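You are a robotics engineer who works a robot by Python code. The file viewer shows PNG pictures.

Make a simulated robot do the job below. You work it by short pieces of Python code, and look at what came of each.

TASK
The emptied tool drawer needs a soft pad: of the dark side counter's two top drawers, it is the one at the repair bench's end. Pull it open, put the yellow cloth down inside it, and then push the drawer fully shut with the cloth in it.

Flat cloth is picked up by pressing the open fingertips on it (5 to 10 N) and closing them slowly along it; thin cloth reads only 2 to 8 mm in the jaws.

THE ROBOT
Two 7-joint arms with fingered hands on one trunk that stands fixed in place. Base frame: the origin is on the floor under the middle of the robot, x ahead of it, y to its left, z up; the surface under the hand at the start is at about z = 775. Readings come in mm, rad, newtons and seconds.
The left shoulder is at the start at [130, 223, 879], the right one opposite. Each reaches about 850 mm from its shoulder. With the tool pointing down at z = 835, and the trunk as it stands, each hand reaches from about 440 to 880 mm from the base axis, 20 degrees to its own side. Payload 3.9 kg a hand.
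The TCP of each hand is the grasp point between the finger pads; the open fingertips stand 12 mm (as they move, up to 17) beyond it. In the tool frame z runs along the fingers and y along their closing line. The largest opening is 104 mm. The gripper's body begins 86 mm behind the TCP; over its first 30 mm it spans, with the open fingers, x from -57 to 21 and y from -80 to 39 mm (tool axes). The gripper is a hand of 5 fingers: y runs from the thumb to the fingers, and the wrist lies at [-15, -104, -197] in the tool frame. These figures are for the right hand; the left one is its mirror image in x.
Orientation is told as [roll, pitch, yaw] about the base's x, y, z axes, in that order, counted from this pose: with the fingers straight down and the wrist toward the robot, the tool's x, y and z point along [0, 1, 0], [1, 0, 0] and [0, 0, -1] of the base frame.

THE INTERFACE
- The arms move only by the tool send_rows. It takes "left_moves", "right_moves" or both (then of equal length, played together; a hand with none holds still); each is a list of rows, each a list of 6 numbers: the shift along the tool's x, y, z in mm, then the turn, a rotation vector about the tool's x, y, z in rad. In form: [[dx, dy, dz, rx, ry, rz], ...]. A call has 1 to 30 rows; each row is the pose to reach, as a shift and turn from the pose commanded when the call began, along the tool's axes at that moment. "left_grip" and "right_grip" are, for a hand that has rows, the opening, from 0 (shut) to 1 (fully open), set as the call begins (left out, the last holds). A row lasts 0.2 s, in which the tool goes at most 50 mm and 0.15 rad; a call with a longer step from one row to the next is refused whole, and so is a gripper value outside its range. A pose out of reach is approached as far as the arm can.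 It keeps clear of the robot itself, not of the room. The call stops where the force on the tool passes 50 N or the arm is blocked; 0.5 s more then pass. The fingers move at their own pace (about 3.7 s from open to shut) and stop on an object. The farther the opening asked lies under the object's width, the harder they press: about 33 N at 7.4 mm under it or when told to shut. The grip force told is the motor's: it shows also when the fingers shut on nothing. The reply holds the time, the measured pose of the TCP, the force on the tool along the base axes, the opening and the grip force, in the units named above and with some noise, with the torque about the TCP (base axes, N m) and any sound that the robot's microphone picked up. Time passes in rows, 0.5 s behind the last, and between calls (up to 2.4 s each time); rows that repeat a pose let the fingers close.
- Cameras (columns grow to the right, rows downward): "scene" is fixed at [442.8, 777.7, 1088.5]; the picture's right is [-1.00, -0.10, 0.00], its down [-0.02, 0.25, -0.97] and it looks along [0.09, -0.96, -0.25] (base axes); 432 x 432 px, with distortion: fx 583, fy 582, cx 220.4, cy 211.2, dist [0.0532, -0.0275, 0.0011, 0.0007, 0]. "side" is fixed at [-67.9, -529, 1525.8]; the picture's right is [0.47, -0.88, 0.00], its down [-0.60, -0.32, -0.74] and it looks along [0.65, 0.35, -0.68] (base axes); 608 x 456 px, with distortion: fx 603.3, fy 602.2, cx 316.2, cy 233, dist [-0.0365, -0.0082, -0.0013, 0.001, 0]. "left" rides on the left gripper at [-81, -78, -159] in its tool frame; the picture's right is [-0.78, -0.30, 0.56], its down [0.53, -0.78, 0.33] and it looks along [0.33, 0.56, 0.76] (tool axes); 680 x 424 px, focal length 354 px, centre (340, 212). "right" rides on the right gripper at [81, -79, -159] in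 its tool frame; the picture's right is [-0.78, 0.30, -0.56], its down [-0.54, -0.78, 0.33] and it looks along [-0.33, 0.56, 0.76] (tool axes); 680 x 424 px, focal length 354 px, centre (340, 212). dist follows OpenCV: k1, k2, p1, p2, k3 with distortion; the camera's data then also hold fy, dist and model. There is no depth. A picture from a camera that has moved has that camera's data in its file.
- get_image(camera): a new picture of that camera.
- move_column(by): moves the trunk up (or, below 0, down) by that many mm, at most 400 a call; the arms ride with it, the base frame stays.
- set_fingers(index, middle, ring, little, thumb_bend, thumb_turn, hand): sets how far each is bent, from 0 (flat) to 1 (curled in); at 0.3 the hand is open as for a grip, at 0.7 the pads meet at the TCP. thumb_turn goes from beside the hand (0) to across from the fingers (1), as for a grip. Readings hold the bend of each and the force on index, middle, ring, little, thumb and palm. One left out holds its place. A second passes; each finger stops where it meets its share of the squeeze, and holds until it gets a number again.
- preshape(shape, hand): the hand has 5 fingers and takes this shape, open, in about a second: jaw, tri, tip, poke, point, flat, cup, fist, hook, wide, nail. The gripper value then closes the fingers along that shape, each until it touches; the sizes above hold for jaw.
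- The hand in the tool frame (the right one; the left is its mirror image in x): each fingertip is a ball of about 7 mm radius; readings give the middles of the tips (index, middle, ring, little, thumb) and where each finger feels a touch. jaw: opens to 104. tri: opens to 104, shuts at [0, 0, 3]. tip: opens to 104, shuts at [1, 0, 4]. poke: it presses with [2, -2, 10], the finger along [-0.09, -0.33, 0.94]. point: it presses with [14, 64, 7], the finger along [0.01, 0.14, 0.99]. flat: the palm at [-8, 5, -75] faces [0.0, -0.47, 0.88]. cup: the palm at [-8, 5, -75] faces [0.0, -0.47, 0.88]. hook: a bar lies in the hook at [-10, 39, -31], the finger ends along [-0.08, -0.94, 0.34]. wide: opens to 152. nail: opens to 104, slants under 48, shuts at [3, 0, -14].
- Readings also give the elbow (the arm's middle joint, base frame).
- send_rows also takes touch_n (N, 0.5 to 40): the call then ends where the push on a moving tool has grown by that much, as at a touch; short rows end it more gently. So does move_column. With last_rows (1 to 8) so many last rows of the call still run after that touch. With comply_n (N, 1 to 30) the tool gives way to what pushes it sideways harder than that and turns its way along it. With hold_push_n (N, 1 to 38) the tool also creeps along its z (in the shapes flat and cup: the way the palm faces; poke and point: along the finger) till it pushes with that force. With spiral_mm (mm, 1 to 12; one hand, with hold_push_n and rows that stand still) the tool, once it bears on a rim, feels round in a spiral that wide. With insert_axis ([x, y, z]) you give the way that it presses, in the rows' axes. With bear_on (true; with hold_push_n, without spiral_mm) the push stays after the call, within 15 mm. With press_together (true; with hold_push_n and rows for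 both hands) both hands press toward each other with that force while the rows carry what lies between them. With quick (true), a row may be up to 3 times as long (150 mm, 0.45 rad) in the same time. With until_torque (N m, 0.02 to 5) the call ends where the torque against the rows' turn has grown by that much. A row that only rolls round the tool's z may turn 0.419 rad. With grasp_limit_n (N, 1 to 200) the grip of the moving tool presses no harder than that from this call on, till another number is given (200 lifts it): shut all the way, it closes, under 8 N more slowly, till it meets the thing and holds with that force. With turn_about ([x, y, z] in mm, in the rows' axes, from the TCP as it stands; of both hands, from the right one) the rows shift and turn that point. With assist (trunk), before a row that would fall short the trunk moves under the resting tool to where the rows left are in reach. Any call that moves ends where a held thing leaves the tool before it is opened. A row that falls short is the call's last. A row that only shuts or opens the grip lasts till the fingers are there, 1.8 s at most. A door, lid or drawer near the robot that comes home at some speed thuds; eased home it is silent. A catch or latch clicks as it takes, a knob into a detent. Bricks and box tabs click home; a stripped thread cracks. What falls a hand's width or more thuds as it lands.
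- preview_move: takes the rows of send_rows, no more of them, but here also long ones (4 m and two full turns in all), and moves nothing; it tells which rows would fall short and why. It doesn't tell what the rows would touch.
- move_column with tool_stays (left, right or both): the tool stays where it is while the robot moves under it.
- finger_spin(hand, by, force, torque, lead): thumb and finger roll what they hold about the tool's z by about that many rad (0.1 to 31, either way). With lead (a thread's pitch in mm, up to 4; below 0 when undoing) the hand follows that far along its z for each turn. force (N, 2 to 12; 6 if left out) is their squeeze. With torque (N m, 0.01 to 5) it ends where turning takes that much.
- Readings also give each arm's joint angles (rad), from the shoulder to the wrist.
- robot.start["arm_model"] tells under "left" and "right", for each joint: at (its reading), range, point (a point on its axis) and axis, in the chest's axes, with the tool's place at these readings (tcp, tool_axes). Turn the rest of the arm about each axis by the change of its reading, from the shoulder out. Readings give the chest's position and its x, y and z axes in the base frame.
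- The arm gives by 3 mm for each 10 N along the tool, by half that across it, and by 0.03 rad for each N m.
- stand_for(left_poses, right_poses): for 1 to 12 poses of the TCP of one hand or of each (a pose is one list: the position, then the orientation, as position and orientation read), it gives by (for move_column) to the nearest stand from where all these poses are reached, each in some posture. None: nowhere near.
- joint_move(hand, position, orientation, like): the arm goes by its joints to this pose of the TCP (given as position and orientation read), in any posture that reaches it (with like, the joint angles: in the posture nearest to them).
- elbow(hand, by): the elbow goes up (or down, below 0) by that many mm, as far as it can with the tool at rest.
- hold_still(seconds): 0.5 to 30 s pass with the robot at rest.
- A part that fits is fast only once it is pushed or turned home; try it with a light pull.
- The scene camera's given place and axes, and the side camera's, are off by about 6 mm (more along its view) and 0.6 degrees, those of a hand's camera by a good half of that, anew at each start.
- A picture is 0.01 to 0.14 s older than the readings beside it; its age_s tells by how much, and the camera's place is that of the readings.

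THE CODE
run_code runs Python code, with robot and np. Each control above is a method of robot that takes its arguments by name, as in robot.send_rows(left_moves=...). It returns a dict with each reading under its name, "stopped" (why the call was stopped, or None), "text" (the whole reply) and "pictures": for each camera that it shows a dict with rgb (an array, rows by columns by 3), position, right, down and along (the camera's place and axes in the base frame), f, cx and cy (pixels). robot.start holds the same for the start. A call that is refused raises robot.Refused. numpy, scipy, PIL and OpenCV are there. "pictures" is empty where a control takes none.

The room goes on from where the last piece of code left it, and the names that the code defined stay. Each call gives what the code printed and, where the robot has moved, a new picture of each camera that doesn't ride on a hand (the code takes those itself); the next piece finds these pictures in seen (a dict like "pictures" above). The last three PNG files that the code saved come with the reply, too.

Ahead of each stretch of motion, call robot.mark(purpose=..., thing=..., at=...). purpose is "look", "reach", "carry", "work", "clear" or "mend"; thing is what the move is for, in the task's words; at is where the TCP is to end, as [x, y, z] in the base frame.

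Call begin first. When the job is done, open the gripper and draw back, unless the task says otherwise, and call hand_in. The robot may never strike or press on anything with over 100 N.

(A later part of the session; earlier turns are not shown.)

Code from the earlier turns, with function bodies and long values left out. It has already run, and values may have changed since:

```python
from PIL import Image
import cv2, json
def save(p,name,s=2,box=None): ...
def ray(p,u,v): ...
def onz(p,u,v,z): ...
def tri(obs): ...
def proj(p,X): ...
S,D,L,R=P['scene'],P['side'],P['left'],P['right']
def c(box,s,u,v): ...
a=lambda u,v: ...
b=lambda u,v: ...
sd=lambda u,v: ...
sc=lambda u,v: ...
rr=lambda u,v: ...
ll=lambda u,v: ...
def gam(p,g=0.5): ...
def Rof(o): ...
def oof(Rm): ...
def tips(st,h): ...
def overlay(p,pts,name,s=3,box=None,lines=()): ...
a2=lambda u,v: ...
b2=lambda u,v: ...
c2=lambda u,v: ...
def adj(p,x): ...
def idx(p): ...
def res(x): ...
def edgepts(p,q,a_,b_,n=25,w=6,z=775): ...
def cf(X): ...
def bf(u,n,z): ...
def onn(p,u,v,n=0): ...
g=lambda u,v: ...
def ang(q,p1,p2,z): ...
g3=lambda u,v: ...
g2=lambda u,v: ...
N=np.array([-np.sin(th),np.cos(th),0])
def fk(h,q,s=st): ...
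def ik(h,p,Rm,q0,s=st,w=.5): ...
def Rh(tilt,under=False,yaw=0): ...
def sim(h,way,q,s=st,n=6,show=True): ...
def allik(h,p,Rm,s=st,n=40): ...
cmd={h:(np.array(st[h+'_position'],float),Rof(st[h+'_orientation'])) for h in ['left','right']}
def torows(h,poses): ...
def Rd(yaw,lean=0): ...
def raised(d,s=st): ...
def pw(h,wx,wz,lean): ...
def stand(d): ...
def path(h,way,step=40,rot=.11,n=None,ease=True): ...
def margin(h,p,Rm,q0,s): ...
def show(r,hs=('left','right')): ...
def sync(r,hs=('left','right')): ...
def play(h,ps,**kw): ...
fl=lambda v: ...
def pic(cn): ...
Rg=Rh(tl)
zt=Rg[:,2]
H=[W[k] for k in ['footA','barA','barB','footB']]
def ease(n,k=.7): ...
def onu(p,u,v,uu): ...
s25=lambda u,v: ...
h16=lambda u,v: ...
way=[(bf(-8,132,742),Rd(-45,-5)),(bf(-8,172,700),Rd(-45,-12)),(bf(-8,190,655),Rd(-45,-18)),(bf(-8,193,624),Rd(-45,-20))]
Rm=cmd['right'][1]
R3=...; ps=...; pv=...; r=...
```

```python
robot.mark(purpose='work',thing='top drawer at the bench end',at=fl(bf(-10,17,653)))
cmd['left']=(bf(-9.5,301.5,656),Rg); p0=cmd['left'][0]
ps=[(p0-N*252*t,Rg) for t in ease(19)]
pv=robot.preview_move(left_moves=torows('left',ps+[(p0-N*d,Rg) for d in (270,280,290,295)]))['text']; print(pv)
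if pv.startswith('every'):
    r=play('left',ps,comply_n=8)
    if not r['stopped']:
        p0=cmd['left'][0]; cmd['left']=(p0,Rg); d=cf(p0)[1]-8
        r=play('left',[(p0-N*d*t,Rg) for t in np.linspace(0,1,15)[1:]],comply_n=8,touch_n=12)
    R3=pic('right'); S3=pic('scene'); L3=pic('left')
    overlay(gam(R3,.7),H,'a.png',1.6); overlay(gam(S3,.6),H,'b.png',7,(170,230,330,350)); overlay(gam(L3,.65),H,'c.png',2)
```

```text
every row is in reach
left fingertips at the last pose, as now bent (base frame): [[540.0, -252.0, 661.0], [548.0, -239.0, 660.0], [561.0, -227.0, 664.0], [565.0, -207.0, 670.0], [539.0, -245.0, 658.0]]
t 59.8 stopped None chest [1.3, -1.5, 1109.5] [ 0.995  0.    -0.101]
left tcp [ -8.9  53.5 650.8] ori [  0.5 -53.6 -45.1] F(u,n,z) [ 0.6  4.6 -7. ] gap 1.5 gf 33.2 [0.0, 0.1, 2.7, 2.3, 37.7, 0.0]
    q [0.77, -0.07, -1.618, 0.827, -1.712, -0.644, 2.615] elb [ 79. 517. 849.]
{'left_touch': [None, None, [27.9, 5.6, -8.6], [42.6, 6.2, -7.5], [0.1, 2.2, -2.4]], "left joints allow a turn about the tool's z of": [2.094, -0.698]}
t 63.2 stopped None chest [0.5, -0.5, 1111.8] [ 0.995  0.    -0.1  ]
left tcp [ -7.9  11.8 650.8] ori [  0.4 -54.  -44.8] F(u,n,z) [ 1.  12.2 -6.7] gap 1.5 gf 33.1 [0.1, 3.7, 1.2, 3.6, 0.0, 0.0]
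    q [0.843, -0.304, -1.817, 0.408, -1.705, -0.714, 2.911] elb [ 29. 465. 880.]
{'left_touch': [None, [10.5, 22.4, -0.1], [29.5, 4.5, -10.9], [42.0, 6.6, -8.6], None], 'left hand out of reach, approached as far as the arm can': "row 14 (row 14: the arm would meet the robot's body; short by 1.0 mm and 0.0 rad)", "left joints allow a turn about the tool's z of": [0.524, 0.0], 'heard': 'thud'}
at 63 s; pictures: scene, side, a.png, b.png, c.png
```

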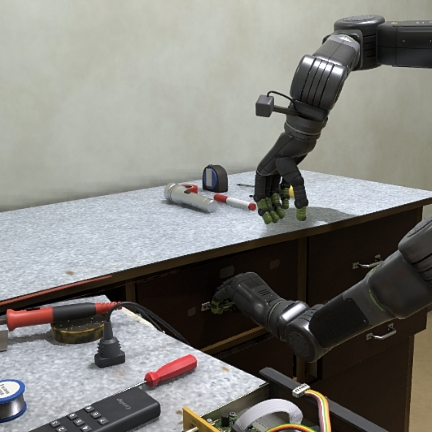

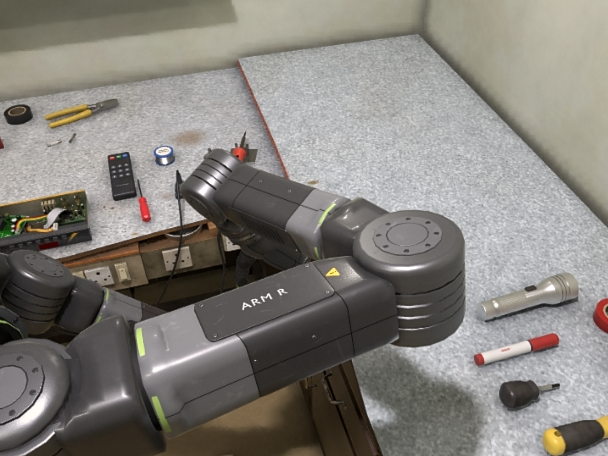

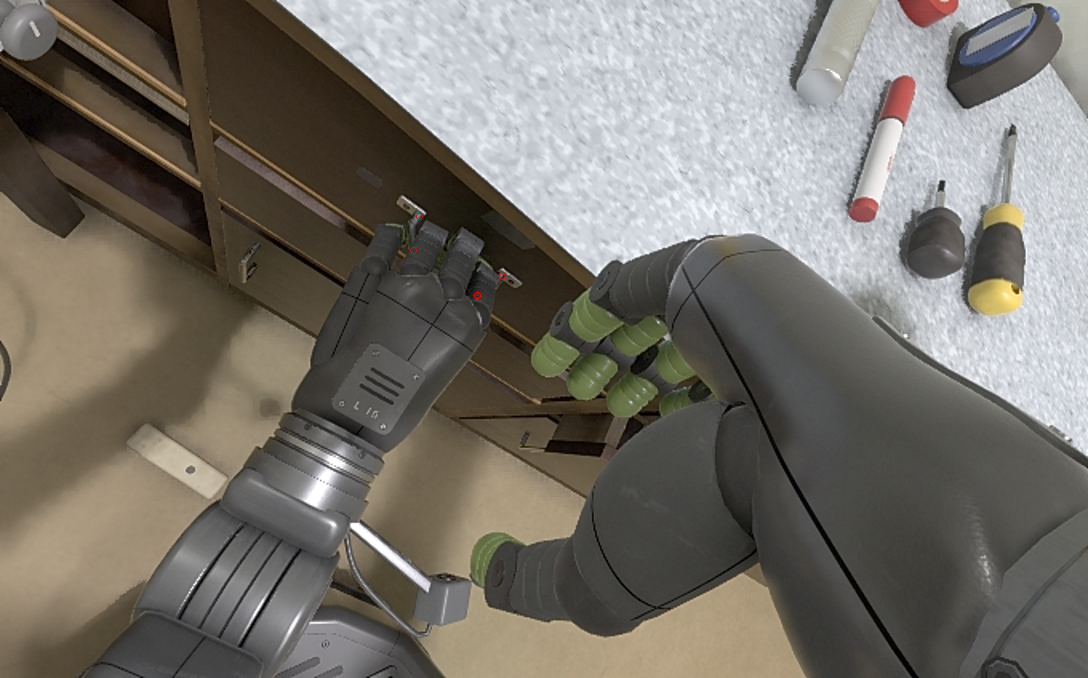

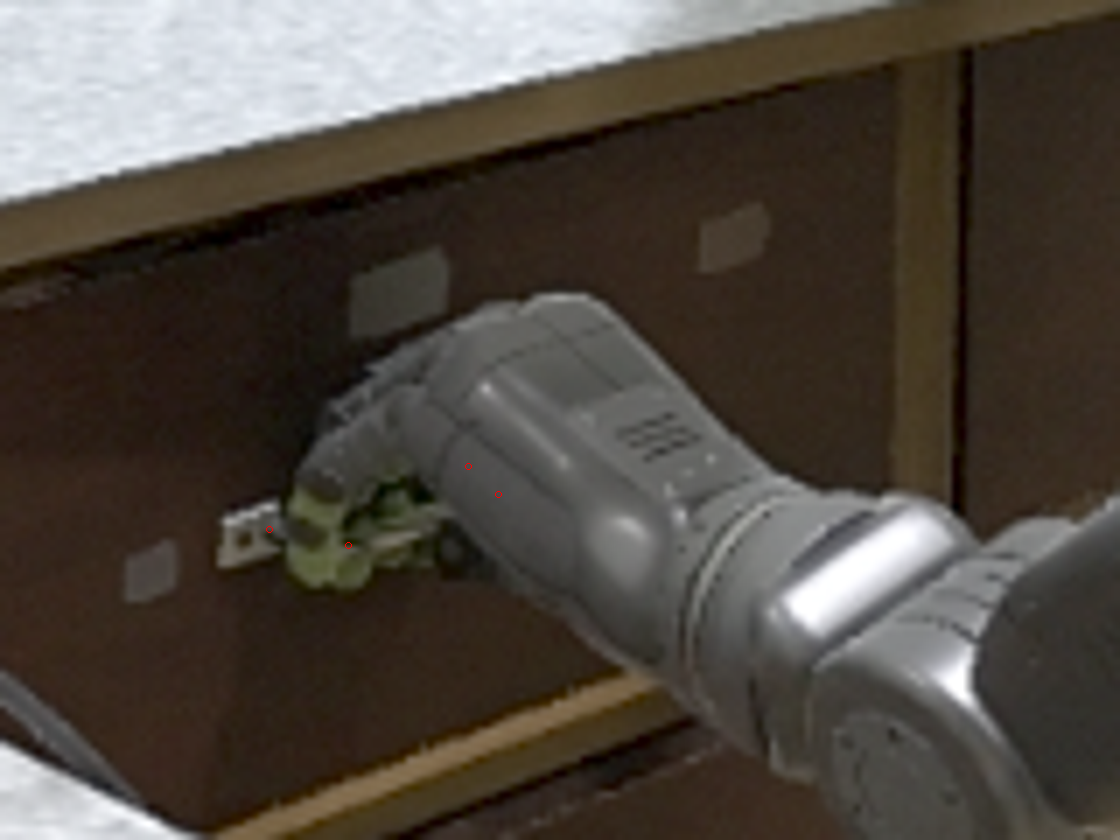

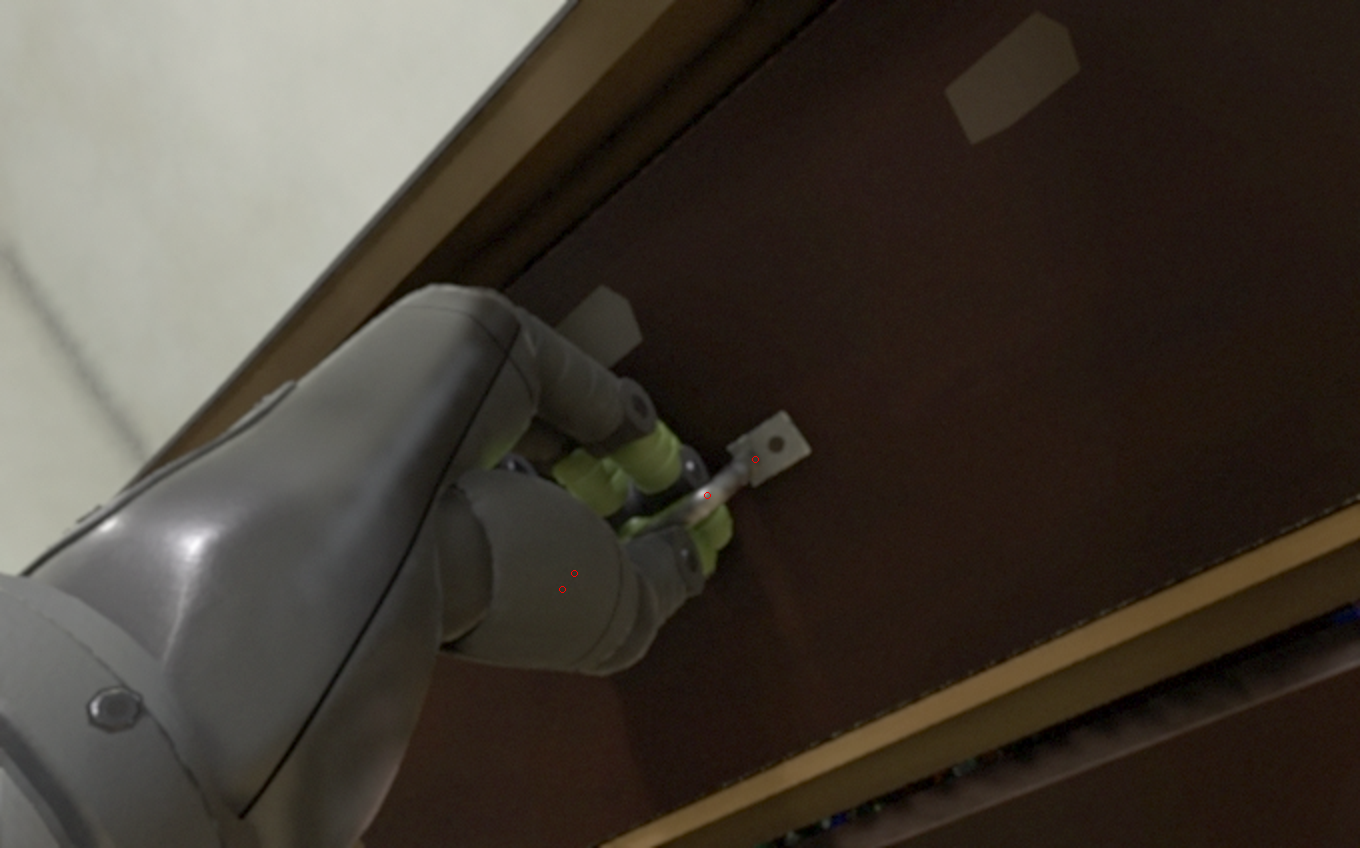

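```python
pv=robot.preview_move(left_moves=[[0]*6]); tp=np.array(pv['left fingertips at the last pose, as now bent (base frame)'])
off=(tp-tips(r,'left')).mean(0); pcm=np.array(r['left_position'])+off; print(cf(pcm))
cmd['left']=(pcm,Rg)
p1=bf(-9,21.5,660.5); pe=bf(-9,135,715)
robot.mark(purpose='clear',thing='handle of the top drawer at the bench end',at=fl(pe))
ps=[(pcm+(p1-pcm)*t,Rg) for t in (.2,.45,.7,.9,1)]+[(p1-zt*d,Rg) for d in (5,13,25,42,62)]+[(p1-zt*62+(pe-p1+zt*62)*t,Rg) for t in (.35,.65,.88,1)]
pv=robot.preview_move(left_moves=torows('left',ps))['text']; print(pv)
if np.linalg.norm(off)<10:
    r=play('left',ps,left_grip=.23)
    R3=pic('right'); S3=pic('scene'); L3=pic('left')
    overlay(gam(R3,.7),H,'a.png',1.6); overlay(gam(S3,.6),H,'b.png',7,(170,230,330,350)); overlay(gam(L3,.65),H,'c.png',2)
```

```text
[ -9.633   4.93  657.577]
every row is in reach
left fingertips at the last pose, as now bent (base frame): [[449.0, -161.0, 718.0], [457.0, -147.0, 717.0], [467.0, -132.0, 716.0], [473.0, -114.0, 724.0], [450.0, -152.0, 716.0]]
t 66.7 stopped None chest [-0.0, -0.4, 1111.5] [ 0.995  0.    -0.099]
left tcp [ -8.9 135.9 715.4] ori [  0.  -54.1 -45. ] F(u,n,z) [ 0.1 -1.1  0. ] gap 24.9 gf 0.1 [0.0, 0.0, 0.1, 0.0, 0.0, 0.1]
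    q [0.691, 0.272, -1.517, 1.484, -1.388, -0.599, 2.086] elb [142. 612. 841.]
{"left joints allow a turn about the tool's z of": [2.269, -1.396]}
at 67 s; pictures: scene, side, a.png, b.png, c.png
```

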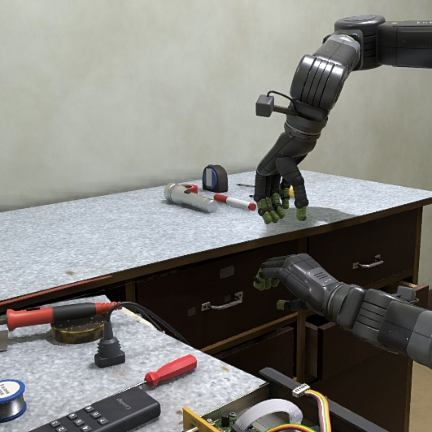

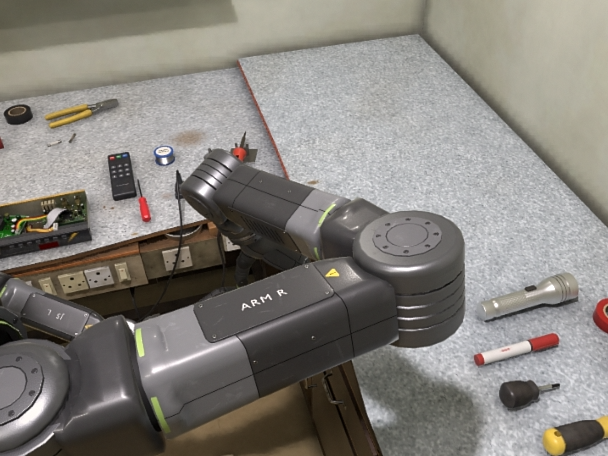

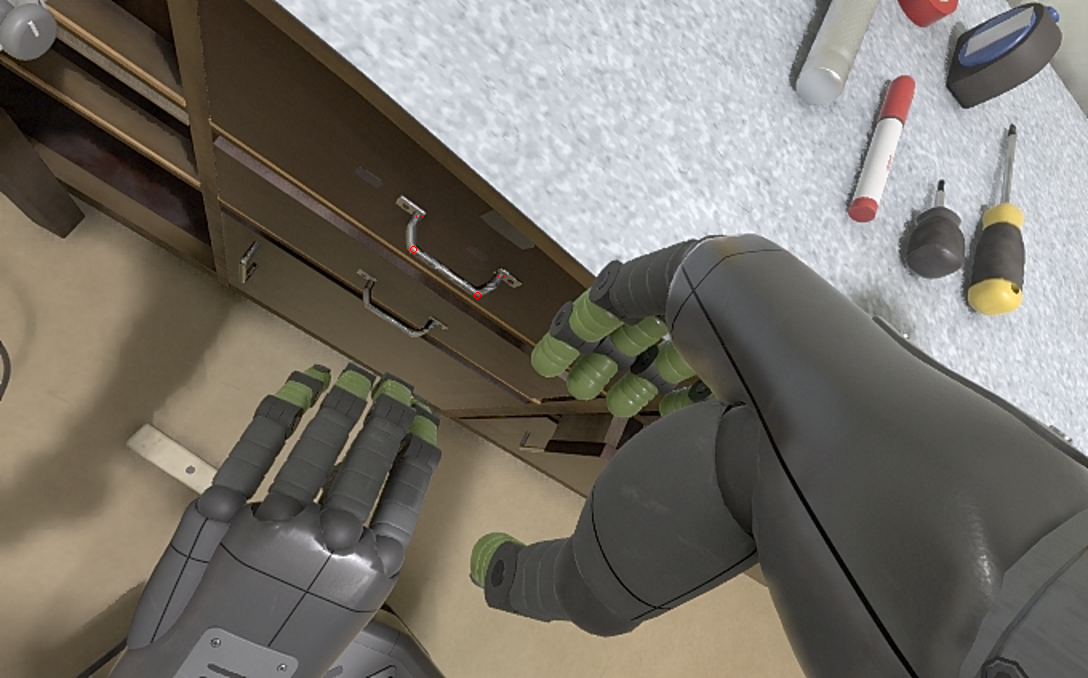

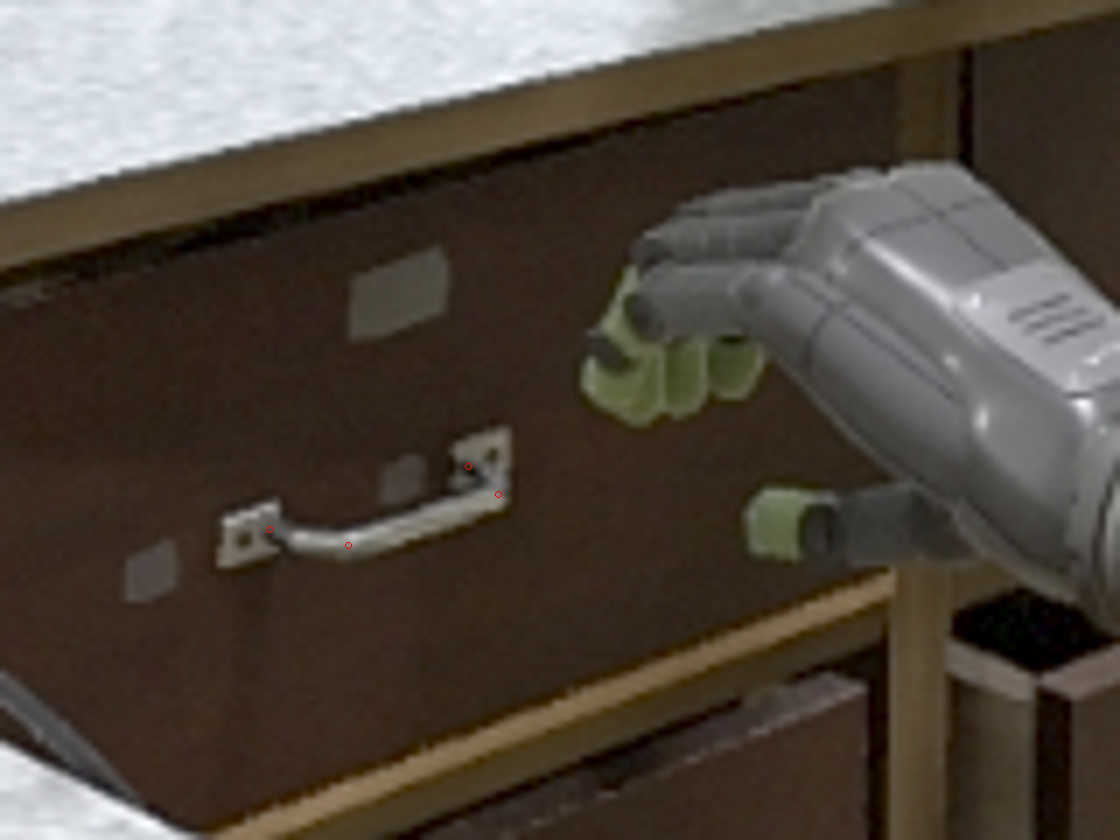

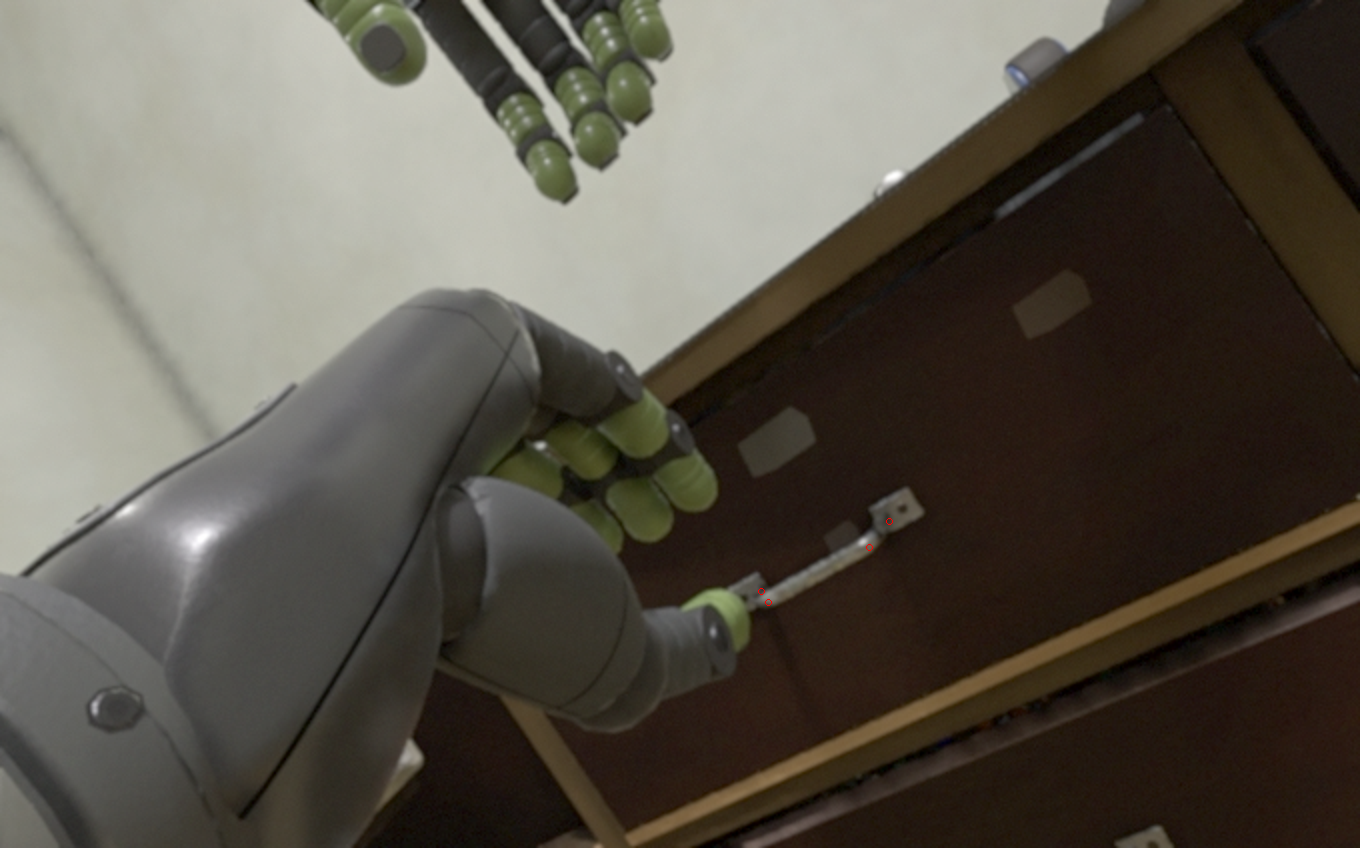

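```python
D3=pic('side'); S3=pic('scene')
def shift(A,B,box):
    f=lambda p:cv2.cvtColor(np.asarray(p['rgb']).astype('uint8'),cv2.COLOR_RGB2GRAY).astype('float32')[box[1]:box[3],box[0]:box[2]]
    return cv2.findTransformECC(f(A),f(B),np.eye(2,3,dtype='float32'),cv2.MOTION_TRANSLATION)[1][:,2]
print('handle px',shift(S,S3,(192,285,250,318)))
Image.fromarray(np.hstack([D['rgb'],D3['rgb']]).astype('uint8')).save('a.png')
Image.fromarray(np.hstack([gam(S,.7)['rgb'],gam(S3,.7)['rgb']])).resize((1296,648)).save('b.png')
```

```text
handle px [0.05  0.249]
at 67 s; pictures: a.png, b.png
```

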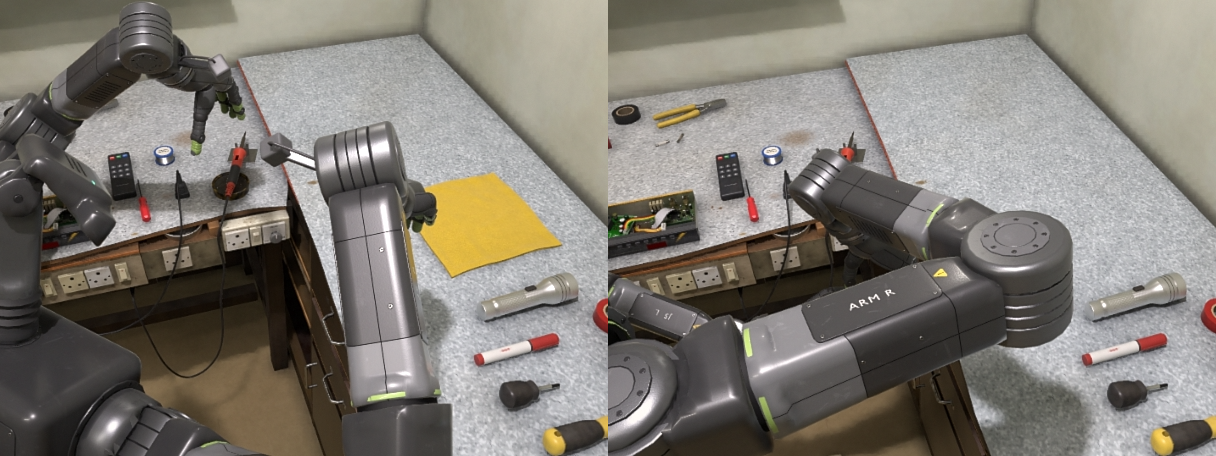

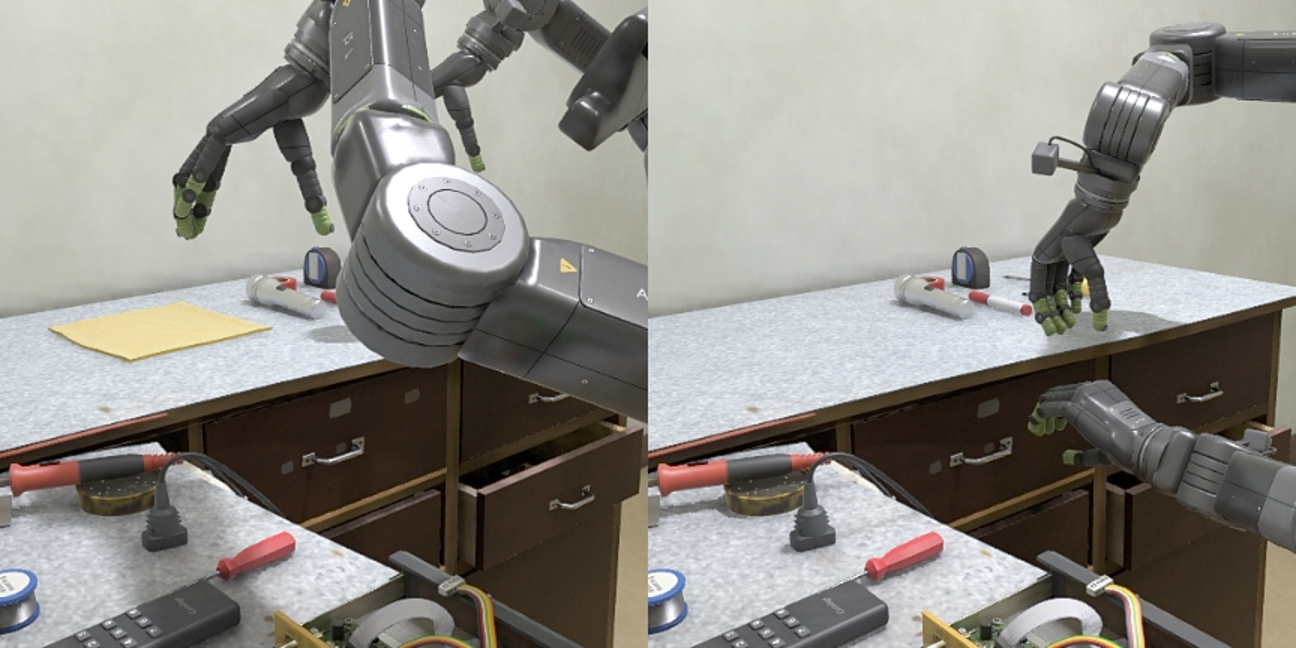

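Request:
hand_in()

```text
Handed in.
```

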